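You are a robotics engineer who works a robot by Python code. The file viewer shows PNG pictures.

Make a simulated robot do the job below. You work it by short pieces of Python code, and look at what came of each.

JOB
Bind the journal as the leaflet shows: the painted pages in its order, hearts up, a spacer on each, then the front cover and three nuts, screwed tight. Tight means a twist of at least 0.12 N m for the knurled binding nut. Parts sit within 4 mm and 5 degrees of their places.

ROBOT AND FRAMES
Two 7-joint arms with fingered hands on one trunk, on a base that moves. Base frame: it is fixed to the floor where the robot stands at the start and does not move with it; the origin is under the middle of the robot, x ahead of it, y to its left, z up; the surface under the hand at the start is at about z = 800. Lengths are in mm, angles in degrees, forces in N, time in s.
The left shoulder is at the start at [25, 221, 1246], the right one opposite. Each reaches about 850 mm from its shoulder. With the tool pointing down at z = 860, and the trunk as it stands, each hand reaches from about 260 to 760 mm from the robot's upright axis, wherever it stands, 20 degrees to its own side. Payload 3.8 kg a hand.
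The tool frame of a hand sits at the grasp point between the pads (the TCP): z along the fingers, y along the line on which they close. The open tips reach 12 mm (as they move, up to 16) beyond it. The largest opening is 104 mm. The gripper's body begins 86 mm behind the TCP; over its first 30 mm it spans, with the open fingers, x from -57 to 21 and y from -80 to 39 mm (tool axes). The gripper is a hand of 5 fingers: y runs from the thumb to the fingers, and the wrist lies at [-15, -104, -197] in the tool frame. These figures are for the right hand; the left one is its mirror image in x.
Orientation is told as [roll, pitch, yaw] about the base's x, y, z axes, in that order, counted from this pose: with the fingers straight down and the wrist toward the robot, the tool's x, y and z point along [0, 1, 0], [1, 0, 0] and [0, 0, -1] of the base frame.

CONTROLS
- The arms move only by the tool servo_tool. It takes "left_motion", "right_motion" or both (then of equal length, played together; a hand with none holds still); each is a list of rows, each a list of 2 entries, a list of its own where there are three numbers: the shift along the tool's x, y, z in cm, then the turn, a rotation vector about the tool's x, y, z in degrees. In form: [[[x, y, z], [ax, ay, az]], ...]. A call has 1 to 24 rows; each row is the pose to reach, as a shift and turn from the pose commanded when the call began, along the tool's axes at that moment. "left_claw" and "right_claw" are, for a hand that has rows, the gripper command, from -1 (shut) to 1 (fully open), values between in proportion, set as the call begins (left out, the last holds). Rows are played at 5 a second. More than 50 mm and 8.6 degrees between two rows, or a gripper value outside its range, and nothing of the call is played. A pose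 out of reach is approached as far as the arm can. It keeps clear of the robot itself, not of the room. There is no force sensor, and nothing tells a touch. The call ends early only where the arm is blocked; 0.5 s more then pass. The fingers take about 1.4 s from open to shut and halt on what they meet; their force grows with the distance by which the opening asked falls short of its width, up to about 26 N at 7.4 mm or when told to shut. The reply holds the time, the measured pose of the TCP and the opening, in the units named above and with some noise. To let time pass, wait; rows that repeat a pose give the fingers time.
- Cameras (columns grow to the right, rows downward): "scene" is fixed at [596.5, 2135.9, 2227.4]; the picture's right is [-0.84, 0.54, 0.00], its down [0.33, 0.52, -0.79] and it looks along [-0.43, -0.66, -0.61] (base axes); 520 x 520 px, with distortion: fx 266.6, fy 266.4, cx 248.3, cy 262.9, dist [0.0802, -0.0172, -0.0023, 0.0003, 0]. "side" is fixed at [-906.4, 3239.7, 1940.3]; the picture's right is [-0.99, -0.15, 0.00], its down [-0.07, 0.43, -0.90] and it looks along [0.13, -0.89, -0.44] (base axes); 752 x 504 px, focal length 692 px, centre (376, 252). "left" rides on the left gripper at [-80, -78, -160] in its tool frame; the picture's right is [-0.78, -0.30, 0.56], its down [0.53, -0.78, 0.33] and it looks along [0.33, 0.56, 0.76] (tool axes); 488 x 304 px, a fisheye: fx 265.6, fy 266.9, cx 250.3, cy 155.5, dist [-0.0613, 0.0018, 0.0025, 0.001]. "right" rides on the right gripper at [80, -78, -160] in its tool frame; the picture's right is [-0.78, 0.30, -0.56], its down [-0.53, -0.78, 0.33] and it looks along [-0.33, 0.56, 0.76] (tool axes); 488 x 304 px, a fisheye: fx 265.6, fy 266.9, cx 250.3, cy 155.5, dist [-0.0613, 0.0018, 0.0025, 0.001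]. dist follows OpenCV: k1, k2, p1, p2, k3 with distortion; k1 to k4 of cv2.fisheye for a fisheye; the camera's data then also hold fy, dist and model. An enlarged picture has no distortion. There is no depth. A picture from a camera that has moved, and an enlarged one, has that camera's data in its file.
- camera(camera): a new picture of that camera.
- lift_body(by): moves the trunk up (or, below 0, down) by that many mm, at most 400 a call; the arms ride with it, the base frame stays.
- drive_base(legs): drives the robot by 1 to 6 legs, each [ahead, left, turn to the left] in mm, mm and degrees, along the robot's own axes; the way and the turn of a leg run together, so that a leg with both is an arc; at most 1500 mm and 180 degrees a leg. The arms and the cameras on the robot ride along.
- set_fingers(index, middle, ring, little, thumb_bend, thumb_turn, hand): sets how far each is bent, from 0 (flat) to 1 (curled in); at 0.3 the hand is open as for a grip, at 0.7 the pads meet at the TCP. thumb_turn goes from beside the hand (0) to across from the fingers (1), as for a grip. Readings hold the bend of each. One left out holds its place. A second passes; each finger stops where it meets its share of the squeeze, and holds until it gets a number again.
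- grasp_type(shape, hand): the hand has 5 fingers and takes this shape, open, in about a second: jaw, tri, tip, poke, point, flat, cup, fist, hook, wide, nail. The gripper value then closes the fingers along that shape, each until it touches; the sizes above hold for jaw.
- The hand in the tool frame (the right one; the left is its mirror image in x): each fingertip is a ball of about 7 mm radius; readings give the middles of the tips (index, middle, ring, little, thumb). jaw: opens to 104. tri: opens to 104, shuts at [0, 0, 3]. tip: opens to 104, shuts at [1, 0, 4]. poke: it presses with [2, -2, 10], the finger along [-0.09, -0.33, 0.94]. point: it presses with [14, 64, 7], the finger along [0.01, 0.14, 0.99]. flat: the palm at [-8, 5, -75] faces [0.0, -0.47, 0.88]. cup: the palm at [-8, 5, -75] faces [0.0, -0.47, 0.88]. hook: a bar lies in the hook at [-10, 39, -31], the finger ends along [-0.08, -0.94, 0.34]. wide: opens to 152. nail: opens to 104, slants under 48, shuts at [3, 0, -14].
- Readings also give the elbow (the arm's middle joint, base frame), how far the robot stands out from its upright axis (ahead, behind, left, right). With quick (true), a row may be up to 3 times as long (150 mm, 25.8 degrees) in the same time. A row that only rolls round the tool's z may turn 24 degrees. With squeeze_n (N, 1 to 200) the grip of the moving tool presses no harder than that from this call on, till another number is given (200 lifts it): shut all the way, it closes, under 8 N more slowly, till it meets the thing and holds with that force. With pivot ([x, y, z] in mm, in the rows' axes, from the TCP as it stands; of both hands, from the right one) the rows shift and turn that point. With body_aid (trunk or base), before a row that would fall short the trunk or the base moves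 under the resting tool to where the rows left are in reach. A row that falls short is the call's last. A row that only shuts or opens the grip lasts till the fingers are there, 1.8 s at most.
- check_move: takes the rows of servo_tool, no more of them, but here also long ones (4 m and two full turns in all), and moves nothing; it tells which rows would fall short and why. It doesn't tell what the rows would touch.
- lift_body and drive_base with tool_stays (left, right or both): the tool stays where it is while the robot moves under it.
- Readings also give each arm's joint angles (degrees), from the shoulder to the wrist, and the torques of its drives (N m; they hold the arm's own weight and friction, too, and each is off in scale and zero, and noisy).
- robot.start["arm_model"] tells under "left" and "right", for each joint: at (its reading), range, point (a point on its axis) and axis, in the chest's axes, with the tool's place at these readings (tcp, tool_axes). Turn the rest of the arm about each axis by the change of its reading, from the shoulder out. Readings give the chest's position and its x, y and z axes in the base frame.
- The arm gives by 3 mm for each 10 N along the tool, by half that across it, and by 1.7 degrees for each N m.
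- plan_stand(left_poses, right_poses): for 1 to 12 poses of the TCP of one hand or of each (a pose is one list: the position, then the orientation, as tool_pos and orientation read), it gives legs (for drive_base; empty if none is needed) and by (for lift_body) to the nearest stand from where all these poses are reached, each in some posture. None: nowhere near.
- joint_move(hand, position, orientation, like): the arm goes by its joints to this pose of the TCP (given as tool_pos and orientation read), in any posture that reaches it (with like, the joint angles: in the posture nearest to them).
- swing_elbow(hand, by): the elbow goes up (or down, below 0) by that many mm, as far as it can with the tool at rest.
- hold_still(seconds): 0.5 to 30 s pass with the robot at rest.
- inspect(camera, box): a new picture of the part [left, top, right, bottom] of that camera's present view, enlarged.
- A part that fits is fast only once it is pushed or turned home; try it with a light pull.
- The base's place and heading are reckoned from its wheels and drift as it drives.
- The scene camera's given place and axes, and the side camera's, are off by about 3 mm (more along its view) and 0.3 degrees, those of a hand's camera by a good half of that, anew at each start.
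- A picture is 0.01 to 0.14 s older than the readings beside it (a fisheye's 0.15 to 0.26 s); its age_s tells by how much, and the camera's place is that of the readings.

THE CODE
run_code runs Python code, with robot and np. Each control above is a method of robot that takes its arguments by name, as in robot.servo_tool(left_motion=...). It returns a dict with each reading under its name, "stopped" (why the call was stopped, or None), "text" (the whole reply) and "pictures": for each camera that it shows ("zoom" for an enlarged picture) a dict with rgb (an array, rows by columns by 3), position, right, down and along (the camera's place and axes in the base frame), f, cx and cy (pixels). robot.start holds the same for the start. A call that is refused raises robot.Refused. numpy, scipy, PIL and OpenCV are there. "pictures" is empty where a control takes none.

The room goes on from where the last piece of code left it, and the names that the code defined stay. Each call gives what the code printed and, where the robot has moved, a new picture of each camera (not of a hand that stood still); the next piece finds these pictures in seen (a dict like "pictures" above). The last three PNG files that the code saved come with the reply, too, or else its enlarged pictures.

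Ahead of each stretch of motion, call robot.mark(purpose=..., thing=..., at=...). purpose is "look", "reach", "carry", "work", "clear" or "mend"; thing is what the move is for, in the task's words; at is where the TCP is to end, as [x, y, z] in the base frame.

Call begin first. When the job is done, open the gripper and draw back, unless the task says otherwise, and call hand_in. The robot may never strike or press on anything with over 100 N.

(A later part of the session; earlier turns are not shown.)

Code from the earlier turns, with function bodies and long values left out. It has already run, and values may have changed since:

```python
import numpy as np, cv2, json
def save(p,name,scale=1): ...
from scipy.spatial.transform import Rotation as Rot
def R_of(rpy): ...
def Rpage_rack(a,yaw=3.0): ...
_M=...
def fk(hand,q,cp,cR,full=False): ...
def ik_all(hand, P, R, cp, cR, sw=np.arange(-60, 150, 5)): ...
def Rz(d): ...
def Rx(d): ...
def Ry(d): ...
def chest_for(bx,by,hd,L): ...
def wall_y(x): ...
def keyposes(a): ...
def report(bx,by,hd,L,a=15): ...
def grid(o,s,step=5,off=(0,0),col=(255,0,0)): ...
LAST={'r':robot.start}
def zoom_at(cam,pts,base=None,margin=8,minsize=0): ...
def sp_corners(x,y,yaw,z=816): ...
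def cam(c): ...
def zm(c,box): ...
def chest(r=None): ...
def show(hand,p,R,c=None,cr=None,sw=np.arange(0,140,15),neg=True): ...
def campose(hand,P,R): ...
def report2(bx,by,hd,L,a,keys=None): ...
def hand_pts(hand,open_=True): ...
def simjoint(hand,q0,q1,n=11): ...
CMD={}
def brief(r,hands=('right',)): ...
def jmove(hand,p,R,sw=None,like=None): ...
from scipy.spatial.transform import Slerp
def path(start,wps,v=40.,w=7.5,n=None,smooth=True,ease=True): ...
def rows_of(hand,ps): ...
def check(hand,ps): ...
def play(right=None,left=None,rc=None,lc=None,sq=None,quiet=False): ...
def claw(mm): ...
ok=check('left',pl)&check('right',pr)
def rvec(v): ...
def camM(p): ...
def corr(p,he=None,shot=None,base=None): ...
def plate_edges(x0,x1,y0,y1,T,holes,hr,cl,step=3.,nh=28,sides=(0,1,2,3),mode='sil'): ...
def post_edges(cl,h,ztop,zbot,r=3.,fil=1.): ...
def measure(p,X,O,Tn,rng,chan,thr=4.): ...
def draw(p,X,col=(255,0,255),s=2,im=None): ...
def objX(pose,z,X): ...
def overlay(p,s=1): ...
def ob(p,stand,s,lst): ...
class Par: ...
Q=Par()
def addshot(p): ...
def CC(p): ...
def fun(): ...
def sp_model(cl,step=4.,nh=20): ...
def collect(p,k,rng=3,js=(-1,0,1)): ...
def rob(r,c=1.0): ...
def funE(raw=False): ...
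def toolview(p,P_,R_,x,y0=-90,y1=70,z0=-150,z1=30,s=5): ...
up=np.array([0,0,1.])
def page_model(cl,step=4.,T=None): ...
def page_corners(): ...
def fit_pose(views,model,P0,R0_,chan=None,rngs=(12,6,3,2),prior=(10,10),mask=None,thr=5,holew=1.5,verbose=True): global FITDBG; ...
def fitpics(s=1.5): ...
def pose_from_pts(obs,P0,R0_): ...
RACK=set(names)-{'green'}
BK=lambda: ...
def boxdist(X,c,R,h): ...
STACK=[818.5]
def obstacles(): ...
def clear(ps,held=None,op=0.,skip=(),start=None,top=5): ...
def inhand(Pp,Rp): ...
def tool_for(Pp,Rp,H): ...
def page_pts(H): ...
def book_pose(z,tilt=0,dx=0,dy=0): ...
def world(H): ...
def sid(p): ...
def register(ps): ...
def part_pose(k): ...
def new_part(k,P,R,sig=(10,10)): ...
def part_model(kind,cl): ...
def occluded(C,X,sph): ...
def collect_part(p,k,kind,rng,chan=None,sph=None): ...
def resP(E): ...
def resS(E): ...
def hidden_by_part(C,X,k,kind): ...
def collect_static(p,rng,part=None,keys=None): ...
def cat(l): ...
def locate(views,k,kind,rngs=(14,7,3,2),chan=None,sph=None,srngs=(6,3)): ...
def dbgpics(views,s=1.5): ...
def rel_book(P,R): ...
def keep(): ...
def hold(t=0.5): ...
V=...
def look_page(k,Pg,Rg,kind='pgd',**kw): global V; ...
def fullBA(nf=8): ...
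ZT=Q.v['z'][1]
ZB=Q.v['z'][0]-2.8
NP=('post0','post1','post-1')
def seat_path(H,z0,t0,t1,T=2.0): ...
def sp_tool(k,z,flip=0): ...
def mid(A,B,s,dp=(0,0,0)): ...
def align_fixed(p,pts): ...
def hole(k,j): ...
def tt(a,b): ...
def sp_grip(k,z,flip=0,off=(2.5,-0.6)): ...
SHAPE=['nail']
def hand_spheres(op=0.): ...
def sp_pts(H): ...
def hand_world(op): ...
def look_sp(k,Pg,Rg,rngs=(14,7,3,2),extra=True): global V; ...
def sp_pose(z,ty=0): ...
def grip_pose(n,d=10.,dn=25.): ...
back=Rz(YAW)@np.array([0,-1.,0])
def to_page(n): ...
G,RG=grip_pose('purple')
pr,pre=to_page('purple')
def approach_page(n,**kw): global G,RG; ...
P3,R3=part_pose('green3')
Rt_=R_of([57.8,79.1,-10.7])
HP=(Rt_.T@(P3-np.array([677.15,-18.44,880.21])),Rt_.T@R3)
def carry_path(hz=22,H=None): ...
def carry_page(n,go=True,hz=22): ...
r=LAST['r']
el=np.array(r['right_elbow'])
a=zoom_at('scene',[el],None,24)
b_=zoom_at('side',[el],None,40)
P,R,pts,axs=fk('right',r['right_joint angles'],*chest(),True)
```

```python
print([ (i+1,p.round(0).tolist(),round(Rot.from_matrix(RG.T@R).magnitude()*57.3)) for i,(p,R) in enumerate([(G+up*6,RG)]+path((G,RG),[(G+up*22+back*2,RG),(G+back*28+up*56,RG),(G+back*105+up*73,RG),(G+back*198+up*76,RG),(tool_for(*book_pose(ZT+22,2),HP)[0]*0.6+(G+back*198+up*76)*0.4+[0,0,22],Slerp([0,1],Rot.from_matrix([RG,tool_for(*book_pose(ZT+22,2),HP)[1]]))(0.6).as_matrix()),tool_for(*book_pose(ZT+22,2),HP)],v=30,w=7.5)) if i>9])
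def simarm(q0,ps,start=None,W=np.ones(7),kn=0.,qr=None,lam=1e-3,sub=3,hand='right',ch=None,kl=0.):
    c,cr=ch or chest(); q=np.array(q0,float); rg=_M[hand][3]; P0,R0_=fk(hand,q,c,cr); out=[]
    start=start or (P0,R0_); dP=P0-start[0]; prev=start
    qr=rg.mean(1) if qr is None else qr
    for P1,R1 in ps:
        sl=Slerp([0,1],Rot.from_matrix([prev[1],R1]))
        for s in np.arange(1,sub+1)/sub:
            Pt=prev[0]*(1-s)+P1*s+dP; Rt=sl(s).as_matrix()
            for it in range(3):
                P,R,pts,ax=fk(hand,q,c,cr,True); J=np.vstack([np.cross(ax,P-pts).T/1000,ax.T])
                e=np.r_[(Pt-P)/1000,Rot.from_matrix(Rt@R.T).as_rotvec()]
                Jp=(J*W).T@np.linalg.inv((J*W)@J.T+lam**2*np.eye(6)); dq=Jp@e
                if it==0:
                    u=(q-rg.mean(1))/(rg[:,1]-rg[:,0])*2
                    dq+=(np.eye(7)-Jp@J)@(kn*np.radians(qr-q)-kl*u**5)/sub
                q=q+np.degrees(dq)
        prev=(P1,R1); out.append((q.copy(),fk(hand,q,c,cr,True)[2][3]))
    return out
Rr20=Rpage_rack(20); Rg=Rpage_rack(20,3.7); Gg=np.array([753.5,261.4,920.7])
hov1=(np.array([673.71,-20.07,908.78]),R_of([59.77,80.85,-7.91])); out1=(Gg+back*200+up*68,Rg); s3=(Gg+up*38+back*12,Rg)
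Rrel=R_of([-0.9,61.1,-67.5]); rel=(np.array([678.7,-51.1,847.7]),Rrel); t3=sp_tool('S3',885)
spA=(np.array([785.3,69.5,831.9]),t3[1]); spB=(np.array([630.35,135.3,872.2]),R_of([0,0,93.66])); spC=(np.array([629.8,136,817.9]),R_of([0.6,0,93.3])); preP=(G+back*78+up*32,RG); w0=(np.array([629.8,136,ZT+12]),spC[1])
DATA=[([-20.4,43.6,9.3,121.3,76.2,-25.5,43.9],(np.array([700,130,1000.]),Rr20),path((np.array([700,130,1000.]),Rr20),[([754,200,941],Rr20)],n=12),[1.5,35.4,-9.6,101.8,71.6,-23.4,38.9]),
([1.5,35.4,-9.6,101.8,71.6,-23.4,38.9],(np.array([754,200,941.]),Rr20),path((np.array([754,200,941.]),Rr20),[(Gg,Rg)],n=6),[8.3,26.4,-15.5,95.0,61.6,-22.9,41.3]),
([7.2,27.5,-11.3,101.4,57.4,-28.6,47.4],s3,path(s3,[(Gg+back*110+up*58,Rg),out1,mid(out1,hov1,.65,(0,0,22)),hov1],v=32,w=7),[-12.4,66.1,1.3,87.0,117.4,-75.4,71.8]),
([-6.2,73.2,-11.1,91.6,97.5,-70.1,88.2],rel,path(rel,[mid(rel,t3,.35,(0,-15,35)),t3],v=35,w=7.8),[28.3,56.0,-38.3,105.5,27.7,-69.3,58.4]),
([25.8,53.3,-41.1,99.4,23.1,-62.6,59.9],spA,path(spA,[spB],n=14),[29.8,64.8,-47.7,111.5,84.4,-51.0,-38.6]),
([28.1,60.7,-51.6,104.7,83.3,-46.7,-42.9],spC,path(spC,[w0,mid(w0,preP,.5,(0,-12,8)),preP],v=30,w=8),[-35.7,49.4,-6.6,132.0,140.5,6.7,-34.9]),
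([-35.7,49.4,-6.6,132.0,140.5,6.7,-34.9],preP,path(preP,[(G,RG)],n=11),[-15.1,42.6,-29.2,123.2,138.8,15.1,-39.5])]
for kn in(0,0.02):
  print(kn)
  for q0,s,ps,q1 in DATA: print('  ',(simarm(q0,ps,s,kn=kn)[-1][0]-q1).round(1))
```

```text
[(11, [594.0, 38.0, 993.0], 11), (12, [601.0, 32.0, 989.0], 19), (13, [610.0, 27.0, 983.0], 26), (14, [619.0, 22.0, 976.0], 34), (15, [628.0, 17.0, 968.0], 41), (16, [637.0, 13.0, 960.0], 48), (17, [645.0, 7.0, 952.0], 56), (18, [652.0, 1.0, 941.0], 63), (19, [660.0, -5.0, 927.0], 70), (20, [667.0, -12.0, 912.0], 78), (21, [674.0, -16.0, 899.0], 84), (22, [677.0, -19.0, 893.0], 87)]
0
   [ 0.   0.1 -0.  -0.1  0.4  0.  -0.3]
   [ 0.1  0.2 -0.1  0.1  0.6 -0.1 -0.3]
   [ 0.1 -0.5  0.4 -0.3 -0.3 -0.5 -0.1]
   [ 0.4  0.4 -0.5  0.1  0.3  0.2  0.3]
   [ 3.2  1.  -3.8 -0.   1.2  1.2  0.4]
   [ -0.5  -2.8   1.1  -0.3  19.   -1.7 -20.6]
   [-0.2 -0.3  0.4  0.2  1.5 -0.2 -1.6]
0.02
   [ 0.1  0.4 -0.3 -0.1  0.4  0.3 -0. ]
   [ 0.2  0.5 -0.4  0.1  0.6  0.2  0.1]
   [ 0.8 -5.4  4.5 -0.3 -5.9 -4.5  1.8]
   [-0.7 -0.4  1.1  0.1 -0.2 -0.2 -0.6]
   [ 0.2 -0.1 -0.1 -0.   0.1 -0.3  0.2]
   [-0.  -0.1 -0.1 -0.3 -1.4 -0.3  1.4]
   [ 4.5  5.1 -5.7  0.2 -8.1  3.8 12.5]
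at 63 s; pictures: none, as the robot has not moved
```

```python
def predict(ps,q0=None,start=None,verbose=False,hand='right',ch=None):
    q0=q0 if q0 is not None else LAST['r'][hand+'_joint angles']; o=simarm(q0,ps,start or CMD[hand],hand=hand,ch=ch); rg=_M[hand][3]
    qs=np.array([x[0] for x in o]); el=np.array([x[1] for x in o]); m=np.minimum(qs-rg[:,0],rg[:,1]-qs); w=el[:,1]-wall_y(el[:,0])
    step=np.abs(np.diff(np.vstack([q0,qs]),axis=0)).max()
    if verbose:
        for i in range(len(qs)): print('   ',i+1,qs[i].round().astype(int),el[i].round().astype(int),round(w[i]))
    i,j=np.unravel_index(m.argmin(),m.shape)
    print(f'predict: margin {m.min():.0f} (joint {j+1}, row {i+1}) wall {w.min():.0f} elbow z min {el[:,2].min():.0f} max step {step:.0f} end',qs[-1].round().astype(int),el[-1].round().astype(int))
    return dict(m=m.min(),w=w.min(),q=qs[-1],step=step,elz=el[:,2].min(),el=el[-1])
sv=CMD['right']; CMD['right']=(G,RG); old=carry_path(); CMD['right']=sv
predict(old,[-15.1,42.6,-29.2,123.2,138.8,15.1,-39.5],(G,RG),True)
hov=tool_for(*book_pose(ZT+22,2),HP); A=CMD['right']
pr=path(A,[mid(A,hov,0.5,(6,0,12)),hov],v=30,w=7.5)
for sw in(35,45,55):
    q=[x for x in ik_all('right',*A,*chest(),sw=[sw]) if x[1][5]<0 and x[1][1]<100][0]; print(sw,q[3]); predict(pr,q[1])
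```

```text
1 [-15  44 -30 124 140  16 -39] [ 347 -244 1027] 150
    2 [-14  46 -30 126 142  18 -40] [ 354 -249 1033] 144
    3 [-15  52 -28 132 145  20 -39] [ 366 -267 1054] 126
    4 [-21  56 -20 135 145  19 -35] [ 363 -287 1078] 106
    5 [-33  58  -9 137 143  15 -31] [ 346 -304 1099] 90
    6 [-45  56   5 138 142   8 -28] [ 318 -316 1115] 80
    7 [-54  52  15 138 141   1 -28] [ 285 -321 1125] 77
    8 [-60  46  24 137 142  -8 -28] [ 253 -320 1134] 79
    9 [-63  43  30 136 143 -15 -28] [ 232 -317 1139] 83
    10 [-67  45  34 135 145 -15 -23] [ 239 -325 1156] 75
    11 [-74  51  41 134 147 -14 -15] [ 263 -338 1186] 61
    12 [-81  57  48 133 150 -14  -7] [ 289 -345 1212] 53
    13 [-89  63  56 130 151 -14   1] [ 316 -346 1233] 49
    14 [-98  67  64 127 151 -17  10] [ 341 -344 1248] 50
    15 [-104   71   71  123  150  -20   20] [ 363 -340 1256] 52
    16 [-109   74   76  119  148  -26   30] [ 381 -336 1258] 56
    17 [-111   77   79  114  146  -31   37] [ 396 -332 1255] 59
    18 [-112   81   80  108  146  -38   43] [ 412 -326 1248] 64
    19 [-113   85   80  102  146  -44   48] [ 430 -318 1239] 71
    20 [-114   90   80   95  148  -50   51] [ 449 -308 1228] 80
    21 [-114   94   80   88  149  -56   53] [ 464 -298 1218] 90
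    22 [-114   96   79   85  150  -58   54] [ 472 -292 1213] 95
predict: margin -48 (joint 1, row 22) wall 49 elbow z min 1027 max step 13 end [-114   96   79   85  150  -58   54] [ 472 -292 1213]
35 [ 220.55 -182.62  995.01]
predict: margin 16 (joint 4, row 1) wall 163 elbow z min 995 max step 7 end [ -3  39  19  85  87 -97  75] [ 389 -225 1023]
45 [ 219.74 -221.8  1019.86]
predict: margin 16 (joint 4, row 1) wall 130 elbow z min 1021 max step 7 end [ -7  48  13  85  97 -89  75] [ 394 -254 1051]
55 [ 224.29 -257.24 1049.48]
predict: margin 16 (joint 4, row 1) wall 101 elbow z min 1052 max step 7 end [ -9  56   6  85 107 -81  73] [ 404 -277 1083]
at 63 s; pictures: none, as the robot has not moved
```

```python
robot.mark(purpose='mend',thing='purple page',at=[*map(float,CMD['right'][0])])
def swing(by):
    r=robot.swing_elbow(hand='right',by=float(by)); LAST['r']=r; brief(r); return r
r=swing(-165); print(r['text'].split('\n')[-1])
pr=path(CMD['right'],[mid(CMD['right'],hov,0.5,(6,0,12)),hov],v=30,w=7.5)
o=predict(pr); c1=clear(pr,page_pts(HP))
if o['m']>8 and o['w']>90 and c1>10 and check('right',pr):
    robot.mark(purpose='carry',thing='purple page',at=[678,-17,857])
    r=play(right=pr); r=hold(); print(r['right_fingertips'])
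    H=HP; Pm,Rm=look_page('pA',*world(H),rngs=(22,12,6,3,2)); save(dbgpics(V),'a.png')
```

```text
t=64.5 stopped=None
 right: pos [610.6, 27.6, 983.7] rpy [69.8, 20.1, 2.6] open 0.1 q [-30.5, 13.0, 38.4, 130.6, 81.1, -68.9, 38.8] el [219.3, -185.3, 1001.2] wall 216
   err [-1.1  3.4  1.1] rot [ 0.09  0.   -0.03] tq [0.27, 4.93, 2.16, 7.53, 1.0, 0.53, -0.02]
 chest [172.6, 131.7, 1247.7]
chest axes: [[0.9031, 0.4263, -0.052], [-0.4269, 0.9043, -0.0005], [0.0469, 0.0226, 0.9986]]
predict: margin 15 (joint 4, row 1) wall 161 elbow z min 1000 max step 7 end [ -4  40  19  86  88 -96  76] [ 386 -227 1026]
clear: part-post0 21@10.0, part-post1 21@10.0, part-post-1 21@10.0, hand-board 37@10.0, hand-stack 41@10.0
check 10 every row is in reach
t=66.9 stopped=None
 right: pos [674.7, -16.4, 894.4] rpy [59.0, 80.6, -9.2] open 0.1 q [-4.2, 39.6, 19.2, 85.8, 88.2, -96.5, 75.9] el [386.4, -233.3, 1024.3] wall 158
   err [-1.93  2.38  1.49] rot [0.14 0.16 0.18] tq [6.66, 10.31, 3.48, 5.84, 0.98, -0.22, -0.09]
 chest [173.8, 127.7, 1247.1]
[[6.6, 5.3, 4.9], [-10.6, 2.7, 1.5], [-28.4, -0.3, 0.8], [-41.7, 1.6, -13.5], [0.9, -6.0, 3.2]]
inliers part [('l', 97, 130), ('l', 174, 188), ('r', 37, 52), ('r', 139, 164)] static [('l', 'P', 18), ('l', 'P', 10), ('l', 'P', 13), ('l', 'S2', 24), ('l', 'P', 18), ('l', 'S2', 35), ('l', 'S4', 58), ('l', 'S5', 88), ('l', 'S6', 32), ('l', 'S7', 86), ('l', 'S8', 59), ('r', 'P', 48), ('r', 'S1', 71), ('r', 'S2', 49), ('r', 'P', 49), ('r', 'S1', 24), ('r', 'S2', 51)]
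  ('L', 11) [-0.91 -1.06  0.64  0.   -0.03  0.09]
  ('R', 11) [-0.79 -0.36  1.03 -0.01  0.05  0.05]
holes - post tops [[2.01, 4.28, 22.44], [1.99, 3.23, 21.39], [1.97, 2.17, 20.35]] rot [-3.11  1.23 -1.18]
at 67 s; pictures: scene, right, side, a.png
```

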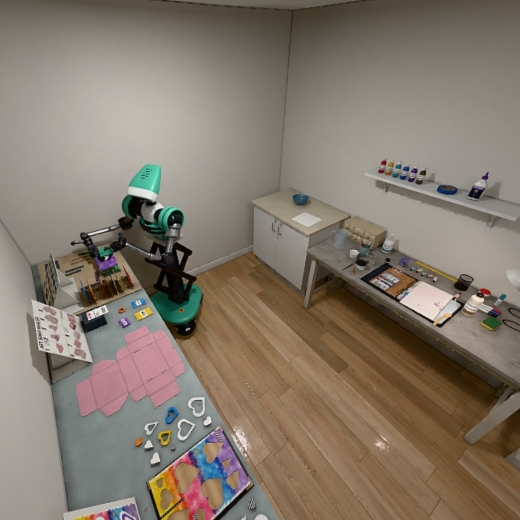

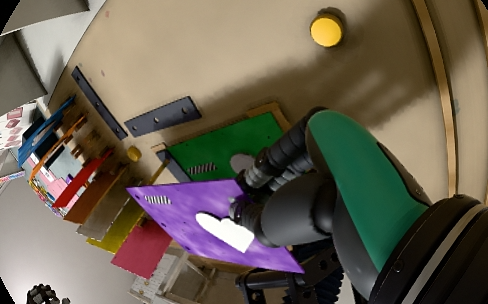

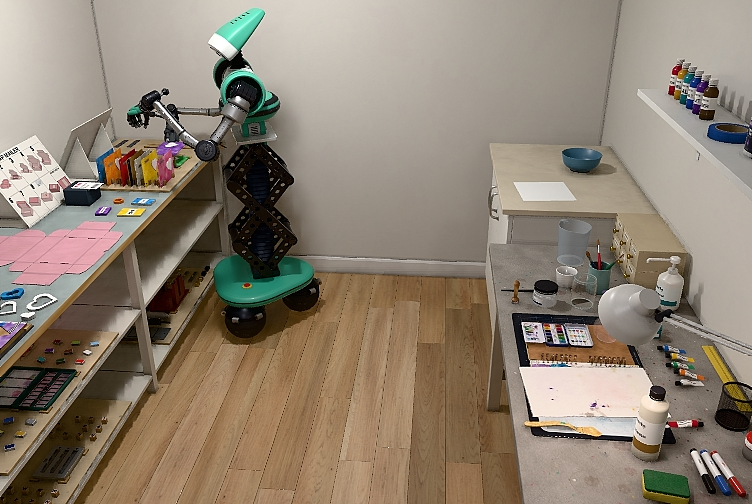

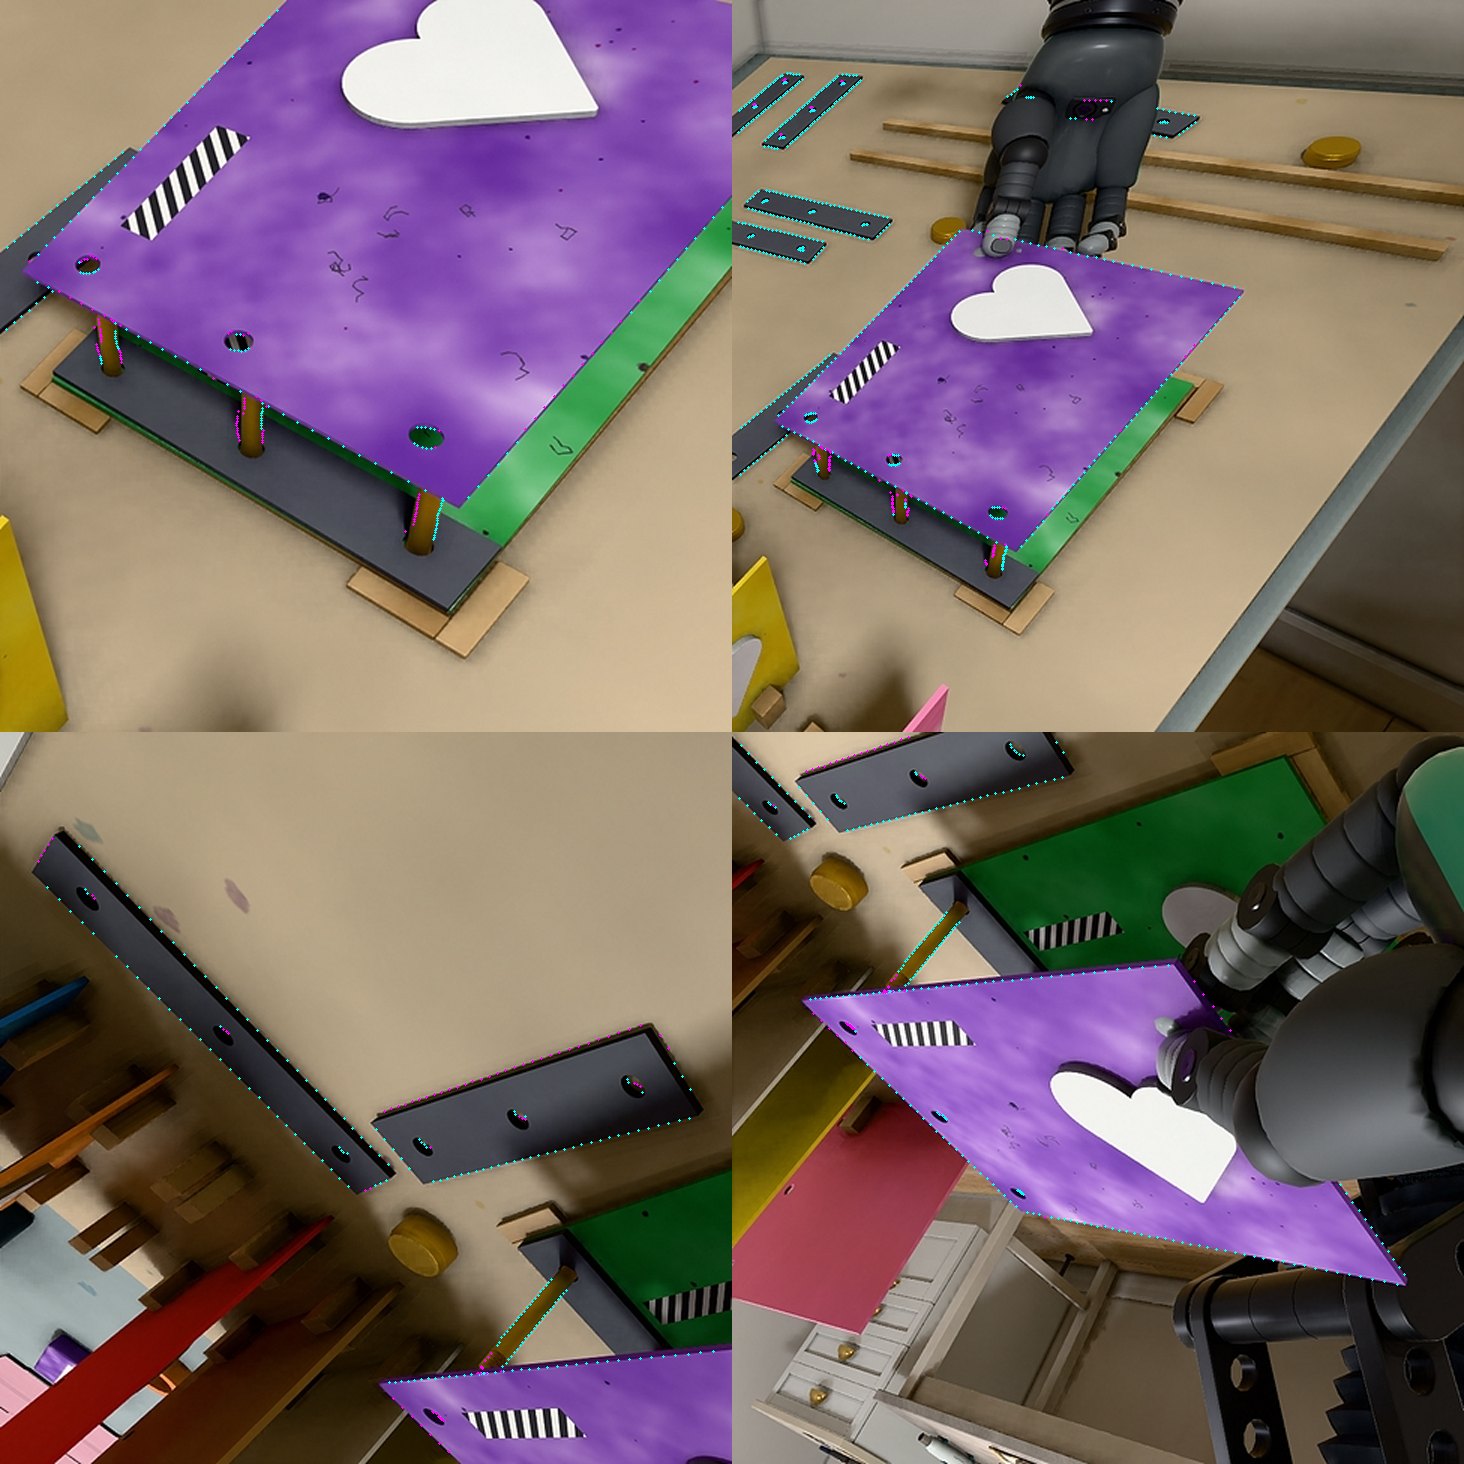

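```python
CMD['right']=(CMD['right'][0]+[-1.2,2.4,1.2],CMD['right'][1])
def page_down(Pm,Rm,kind='pgd',tag='p'):
    global H
    T=Q.v[kind][3]
    H=inhand(Pm,Rm); tg=tool_for(*book_pose(ZT+T+3.8,3),H); pr=path(CMD['right'],[tg],v=8,ease=False)
    r=play(right=pr); r=hold(); print(r['right_fingertips'])
    Pm,Rm=look_page(tag+'B',*world(H),kind=kind,rngs=(9,5,3,2)); H=inhand(Pm,Rm); return Pm,Rm
def page_thread(depth=10):
    dz=np.linspace(3.5,-depth,max(3,int(np.ceil((depth+3.5)/3.5))+1)); t=np.linspace(3,4.4,len(dz))
    r=play(right=[tool_for(*book_pose(ZT+a,b),H) for a,b in zip(dz,t)]); print(r['right_fingertips'])
    z=zm('left',[355,150,440,235]); save(z,'b.png',1.6)
Pm,Rm=page_down(Pm,Rm); hs=rel_book(Pm,Rm)
if np.abs(hs[:,:2]).max()<1.8: page_thread()
```

```text
t=68.2 stopped=None
 right: pos [675.9, -19.6, 878.1] rpy [61.0, 79.4, -6.4] open 0.1 q [-3.2, 39.2, 17.9, 82.7, 87.3, -95.5, 72.0] el [392.9, -225.9, 1023.9] wall 165
   err [-0.88 -0.85 -0.56] rot [ 0.14  0.12 -0.2 ] tq [6.32, 10.29, 4.12, 6.48, 1.0, -0.04, -0.03]
 chest [173.9, 127.8, 1247.1]
[[6.6, 5.3, 4.9], [-10.6, 2.7, 1.5], [-28.4, 0.0, -0.2], [-41.7, 1.6, -13.5], [-0.1, -6.0, 3.8]]
inliers part [('l', 114, 144), ('l', 175, 189), ('r', 37, 50), ('r', 119, 156)] static [('l', 'P', 9), ('l', 'S2', 44), ('l', 'S2', 54), ('l', 'S4', 57), ('l', 'S5', 88), ('l', 'S6', 30), ('l', 'S7', 86), ('l', 'S8', 59), ('r', 'P', 32), ('r', 'S1', 66), ('r', 'S2', 48), ('r', 'P', 33), ('r', 'S1', 11), ('r', 'S2', 46)]
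  ('L', 12) [-0.41  0.07  0.74  0.04 -0.01  0.01]
  ('R', 12) [-1.12  1.65  0.02  0.    0.07 -0.  ]
holes - post tops [[-0.6, -0.7, 4.9], [-0.6, -0.53, 5.13], [-0.6, -0.37, 5.37]] rot [-3.14 -0.27  0.19]
holes - post tops [[-0.6, -0.7, 4.9], [-0.6, -0.53, 5.13], [-0.6, -0.37, 5.37]] rot [-3.14 -0.27  0.19]
t=70.1 stopped=None
 right: pos [677.3, -19.5, 865.9] rpy [53.4, 79.4, -14.0] open 0.1 q [-2.9, 39.1, 16.6, 81.6, 85.9, -94.6, 71.5] el [391.6, -225.6, 1022.0] wall 166
   err [ 0.45 -1.34 -0.87] rot [ 0.04  0.18 -0.14] tq [6.85, 10.21, 3.62, 6.62, 0.98, -0.08, 0.0]
 chest [174.0, 127.8, 1247.1]
[[6.6, 5.3, 4.9], [-10.6, 2.7, 1.5], [-28.4, 0.0, -0.2], [-41.7, 1.6, -13.5], [-0.1, -6.0, 3.8]]
at 70 s; pictures: scene, right, side, b.png
```

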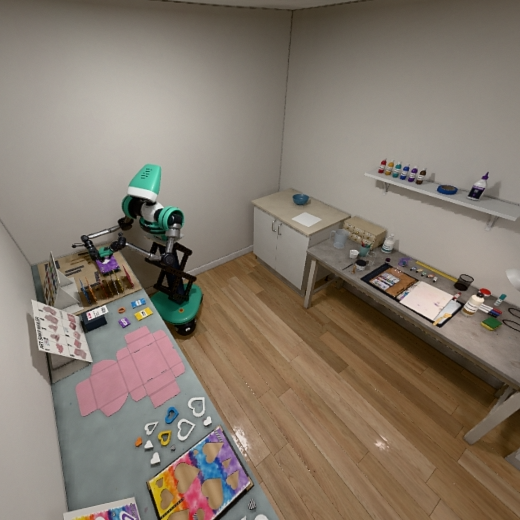

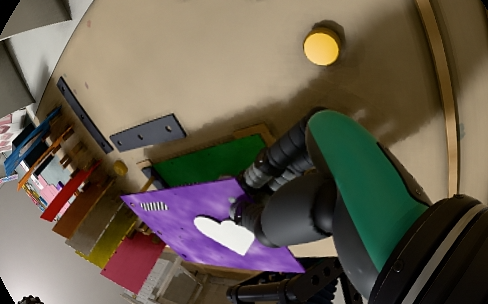

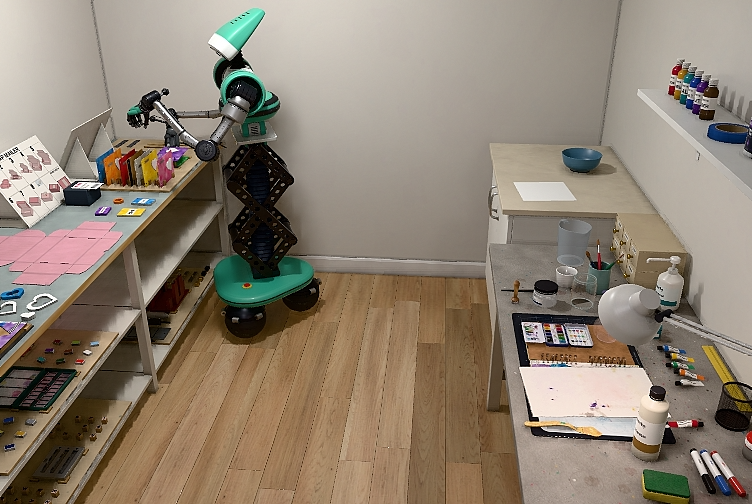

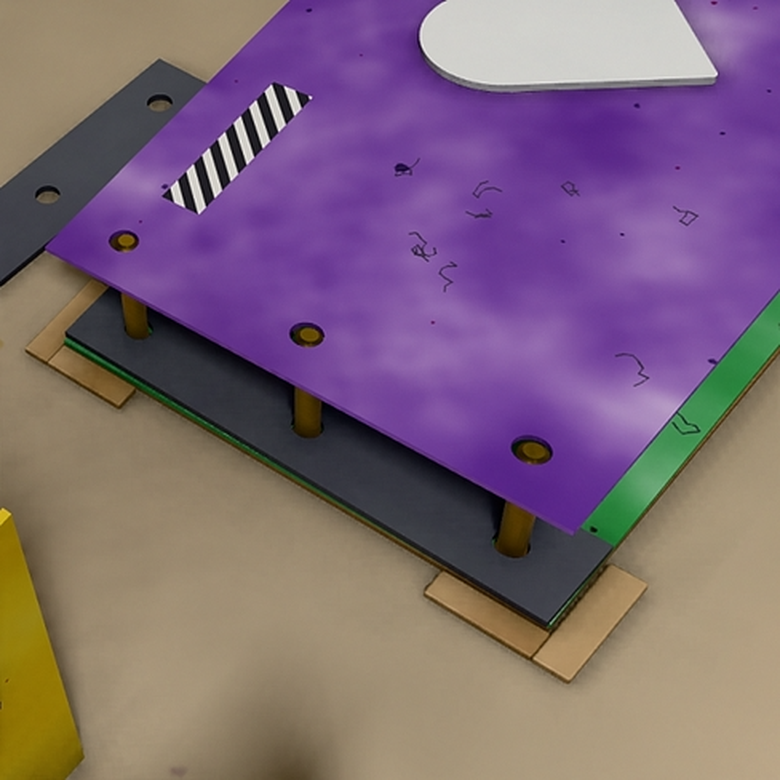

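```python
r=hold(); brief(r); print(r['right_fingertips'])
P0_,R0__=book_pose(ZT,1)
Pm,Rm=look_page('pC',P0_,R0__,rngs=(14,7,3,2))
z=zm('left',[360,160,440,235]); save(z,'a.png',2.4); save(dbgpics(V),'b.png')
```

```text
t=70.6 stopped=None
 right: pos [677.2, -19.5, 866.1] rpy [53.2, 79.3, -14.1] open 0.1 q [-2.9, 39.1, 16.6, 81.7, 85.9, -94.6, 71.5] el [391.6, -225.6, 1022.0] wall 166
   err [ 0.35 -1.34 -0.67] rot [-0.02  0.09 -0.04] tq [6.44, 10.31, 4.08, 6.2, 1.02, -0.17, -0.04]
 chest [173.9, 127.8, 1247.1]
[[6.6, 5.3, 4.9], [-10.6, 2.7, 1.5], [-28.4, 0.0, -0.2], [-41.7, 1.6, -13.5], [-0.1, -6.0, 3.8]]
inliers part [('l', 125, 149), ('l', 161, 174), ('r', 39, 42), ('r', 113, 136)] static [('l', 'S2', 50), ('l', 'S2', 58), ('l', 'S4', 57), ('l', 'S5', 88), ('l', 'S6', 32), ('l', 'S7', 86), ('l', 'S8', 59), ('r', 'P', 15), ('r', 'S1', 58), ('r', 'S2', 39), ('r', 'P', 15), ('r', 'S2', 43)]
  ('L', 13) [ 0.09  0.48  0.51  0.02  0.01 -0.03]
  ('R', 13) [-2.59  1.1   0.   -0.02  0.08  0.04]
holes - post tops [[-0.1, 0.97, -11.17], [-0.12, 0.99, -10.03], [-0.13, 1.0, -8.88]] rot [-4.12 -1.32 -0.03]
at 71 s; pictures: scene, side, a.png, b.png
```

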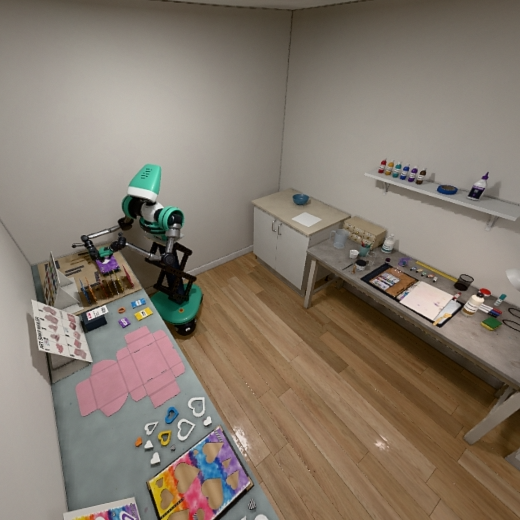

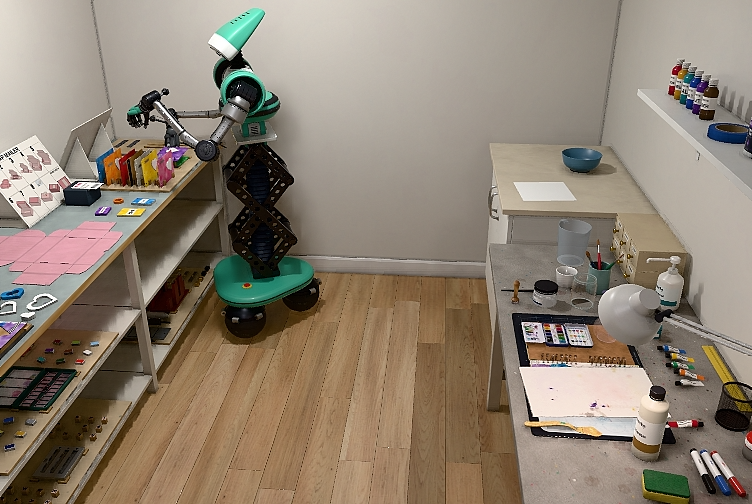

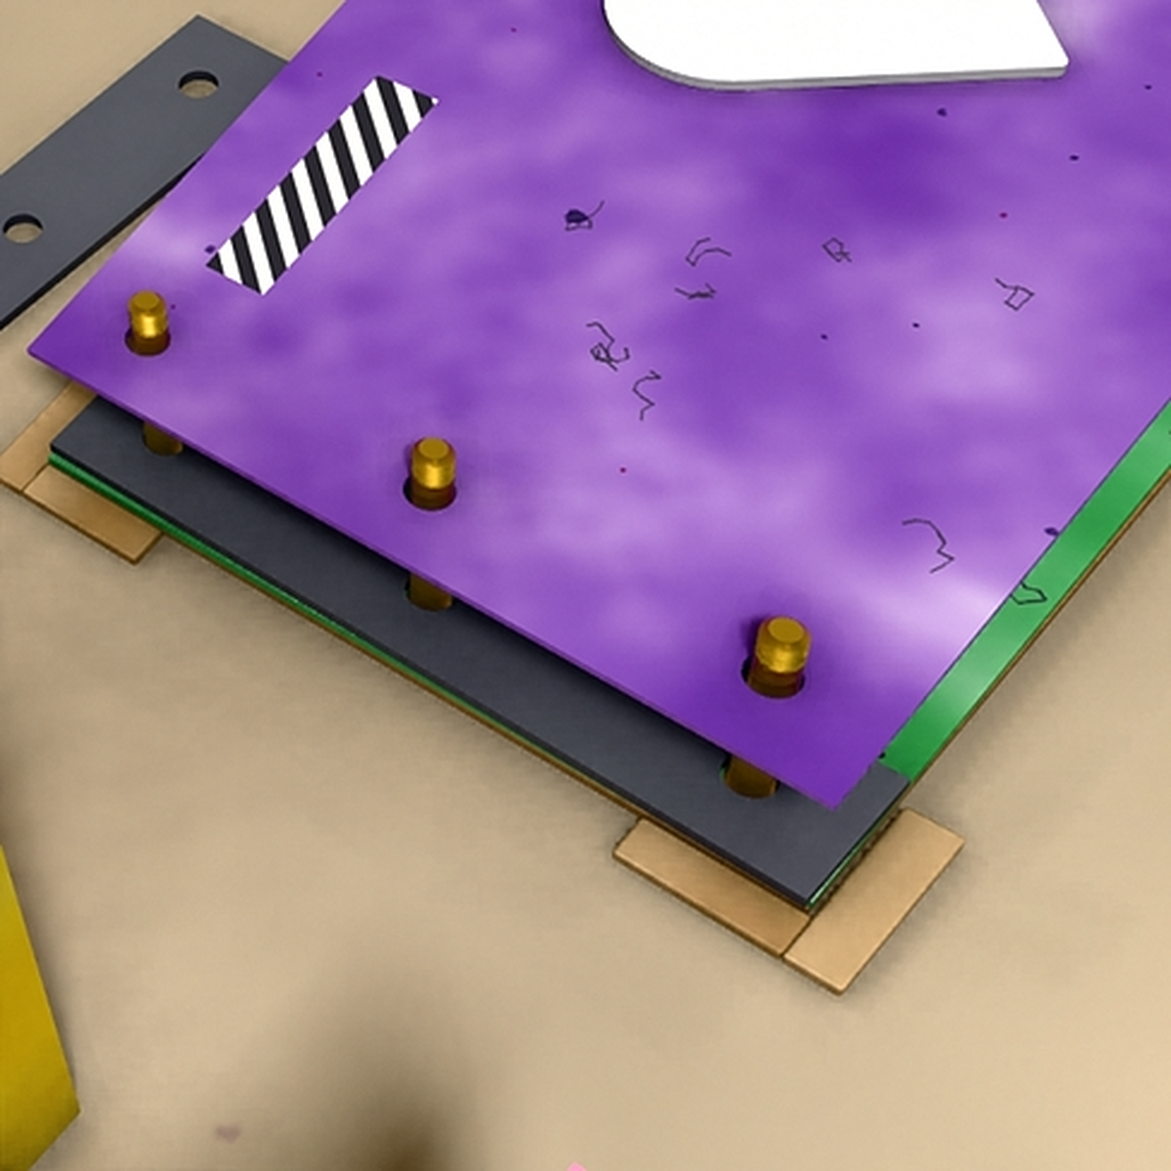

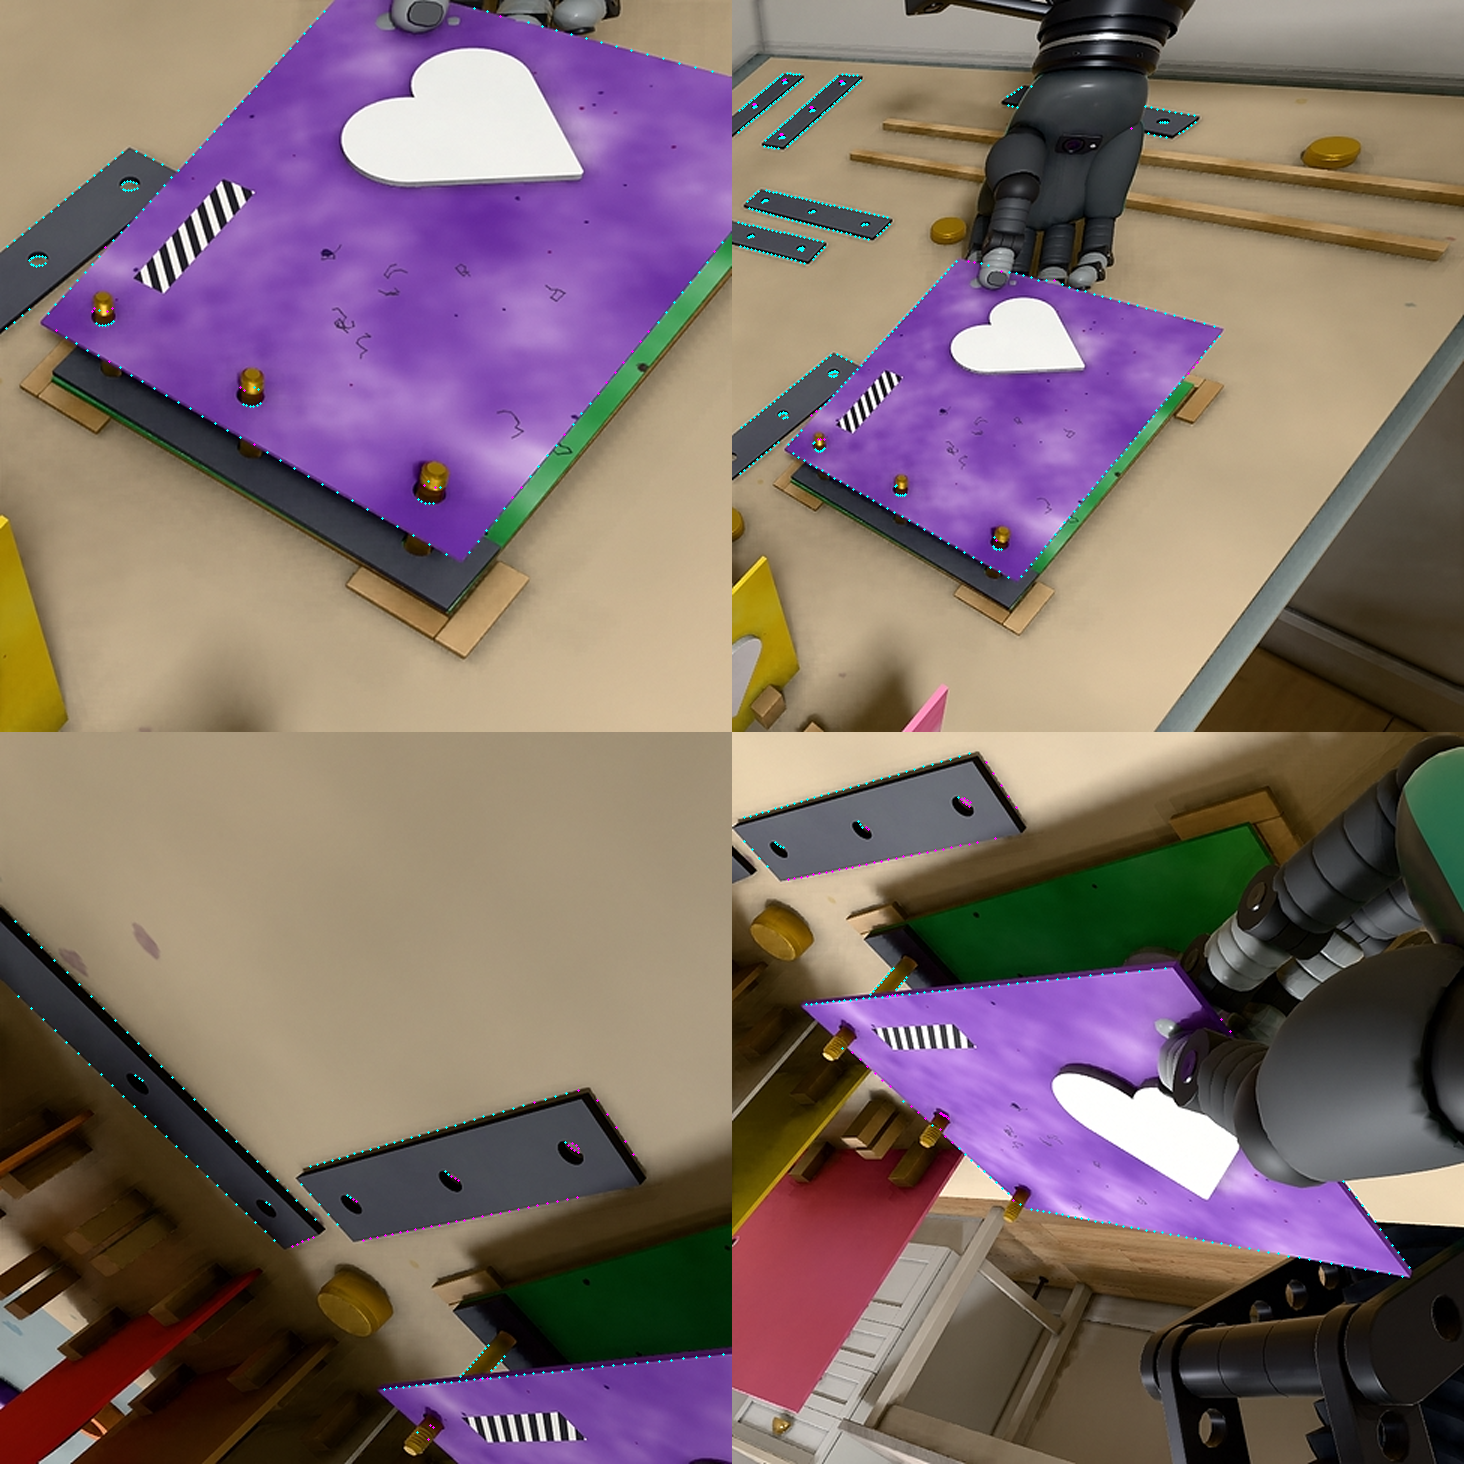

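```python
PAGETOP=[STACK[0]-2.8]
def obstacles(_o=obstacles):
    o=_o(); b,Rb=BK()
    o['stack']=(b+Rb@np.array([0,-76.7,0])+[0,0,PAGETOP[0]-25],Rb,np.array([65,90,25.])); o['spine']=(b+[0,0,STACK[0]-25],Rb,np.array([65,13,25.]))
    return o
def page_seat(z0,t0,T=2.0):
    zt=max(854.5,PAGETOP[0]+34.5); t1=10.
    for i in range(3): t1=np.degrees(np.arcsin((zt-(STACK[0]+T+13*np.sin(np.radians(t1))+1.2))/157))
    ps=seat_path(H,z0,t0,t1,T); P1,R1=ps[-1]; b,Rb=BK(); Rw=Rb@Rx(-15)@Rb.T@R1
    pr=path(ps[-1],[(P1+[0,0,-6.5]-Rb[:,1]*8,Rw),(P1+[0,0,-7]-Rb[:,1]*36,Rw)],v=7,w=5,ease=False)
    print('tilt',t1); clear(ps,page_pts(H),skip=NP); clear(pr,op=16,start=ps[-1]); predict(ps+pr); return ps,pr
def page_release(ps,pr,name,T=2.0):
    if ps: r=play(right=ps,quiet=True)
    robot.mark(purpose='clear',thing=name,at=[*map(float,pr[-1][0])])
    r=play(right=pr,rc=claw(16)); STACK[0]+=T; PAGETOP[0]=STACK[0]
    save(np.hstack([zm('left',[350,120,475,235])['rgb'],zm('right',[70,140,290,304])['rgb']]),'a.png',1.6)
H=inhand(Pm,Rm); HP2=H
ps,pr=page_seat(ZT-10,4.2)
page_release(ps,pr,'purple page')
```

```text
tilt 9.767563150637146
clear: part-spine 2@5.0, hand-board 4@5.0, part-stack 5@5.0, hand-stack 7@5.0, part-board 10@5.0
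clear: hand-board 0@0.2, hand-stack 1@0.2, hand-N2 17@0.2, hand-rails 28@8.0, hand-N3 104@8.0
predict: margin 20 (joint 6, row 1) wall 142 elbow z min 1023 max step 3 end [ -5  46  12  88  74 -94  82] [ 397 -249 1046]
t=74.1 stopped=None
 right: pos [679.1, -52.4, 848.2] rpy [1.0, 64.1, -64.6] open 15.0 q [-5.0, 46.3, 12.5, 88.8, 73.7, -93.9, 82.2] el [399.6, -247.6, 1044.4] wall 143
   err [-0.29  1.02  2.91] rot [-0.32 -0.38  0.04] tq [3.01, 10.5, 2.93, 2.5, -0.91, -0.14, 0.0]
 chest [173.3, 130.2, 1248.1]
at 74 s; pictures: scene, right, side, a.png
```

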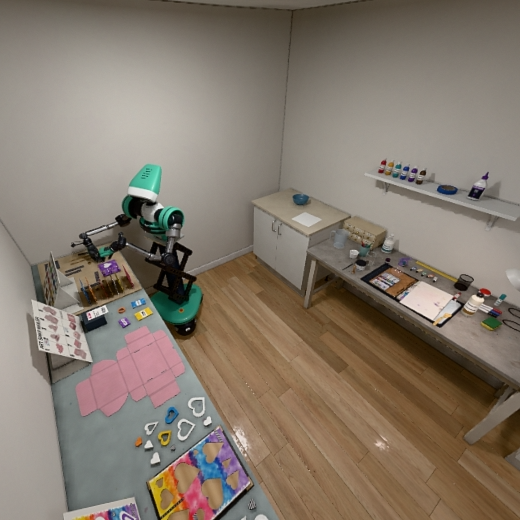

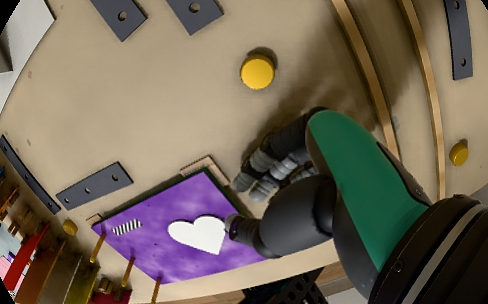

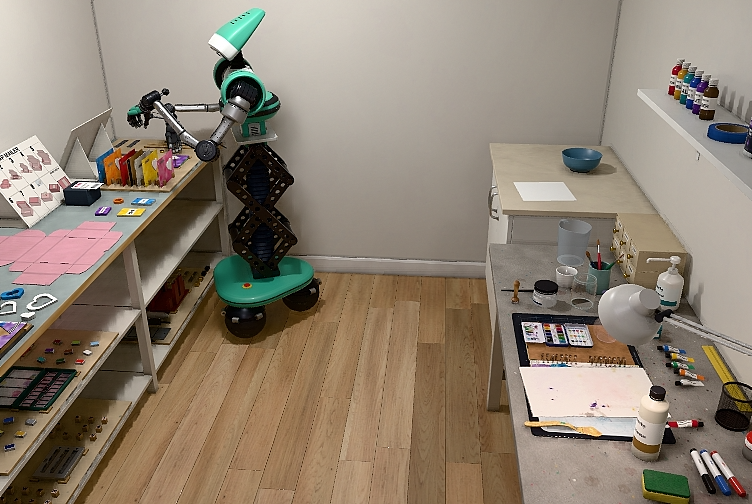

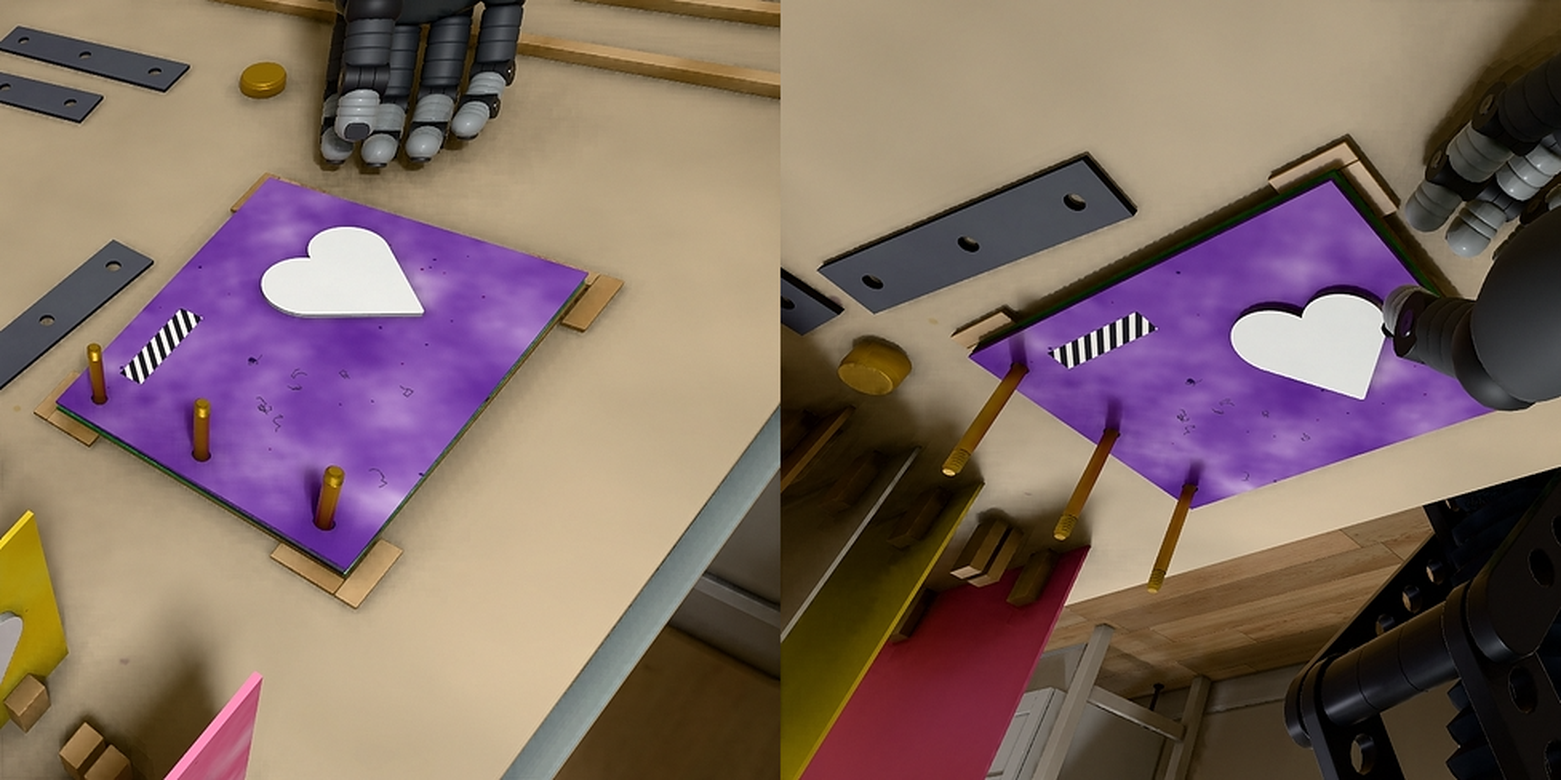

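```python
x2,y2,a2=Q.v['S2']; Rs2=R_of([0,0,a2-90]); ex=Rs2[:,1]
c2=np.array([x2,y2,0.])
hov2=(c2+ex*12.5-Rs2[:,0]*0.5+[0,0,890],Rs2)
robot.mark(purpose='reach',thing='spacer',at=[760,112,808])
A=CMD['right']; pr=path(A,[(A[0]+[2,-2,14],A[1]),mid(A,hov2,0.4,(8,-20,35)),hov2],v=35,w=7.8)
clear(pr[1:],op=16,start=pr[0]); clear([hov2],op=104,start=hov2); o=predict(pr)
if o['m']>8 and o['w']>90 and check('right',pr):
    r=play(right=pr)
    r=robot.grasp_type(shape='nail',hand='right'); LAST['r']=r; SHAPE[0]='nail'
    tg=(hov2[0]+[0,0,ZB+24-890],Rs2)
    r=play(right=path(CMD['right'],[tg],n=7),rc=claw(60)); print(r['right_fingertips'],r['right_opening'])
    a=zm('right',[150,130,310,304]); b_=zm('scene',[75,250,115,290]); c_=zm('left',[320,120,420,220])
    save(np.hstack([a['rgb'],c_['rgb'],b_['rgb'][:488]]),'a.png',1.3)
```

```text
clear: hand-board 23@0.2, hand-stack 29@0.2, hand-N2 30@0.2, hand-rails 46@0.2, hand-post1 49@12.0
clear: hand-post1 21@0.2, hand-post0 52@0.2, hand-stack 54@0.2, hand-spine 55@0.2, hand-board 64@0.2
predict: margin 19 (joint 6, row 1) wall 134 elbow z min 1052 max step 7 end [ 25  46 -35 111  16 -85  66] [ 482 -186 1055]
check 13 every row is in reach
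t=77.4 stopped=None
 right: pos [743.7, 109.4, 889.9] rpy [-0.1, -0.1, -2.4] open 15.9 q [24.6, 45.3, -34.8, 111.2, 15.7, -84.6, 66.2] el [479.2, -185.5, 1051.4] wall 201
   err [-1.35 -1.66 -0.1 ] rot [-0.1  -0.1  -0.11] tq [10.75, 5.45, 5.19, 6.15, -0.56, 0.37, 0.07]
 chest [174.3, 129.8, 1247.3]
t=80.1 stopped=None
 right: pos [744.7, 110.7, 838.4] rpy [-0.2, 0.0, -2.4] open 60.3 q [21.7, 43.1, -37.0, 105.4, 11.3, -77.9, 67.8] el [469.5, -182.0, 1040.3] wall 205
   err [-0.35 -0.36 -0.26] rot [-0.2   0.01 -0.11] tq [10.39, 4.22, 4.28, 5.98, -0.7, 0.31, 0.0]
 chest [174.3, 129.8, 1247.3]
[[-0.2, 36.7, -5.1], [-8.7, -4.5, -47.5], [-24.5, -6.8, -55.6], [-35.6, -8.1, -62.1], [-0.1, -38.7, -6.0]] 60.3
at 80 s; pictures: scene, right, side, a.png
```

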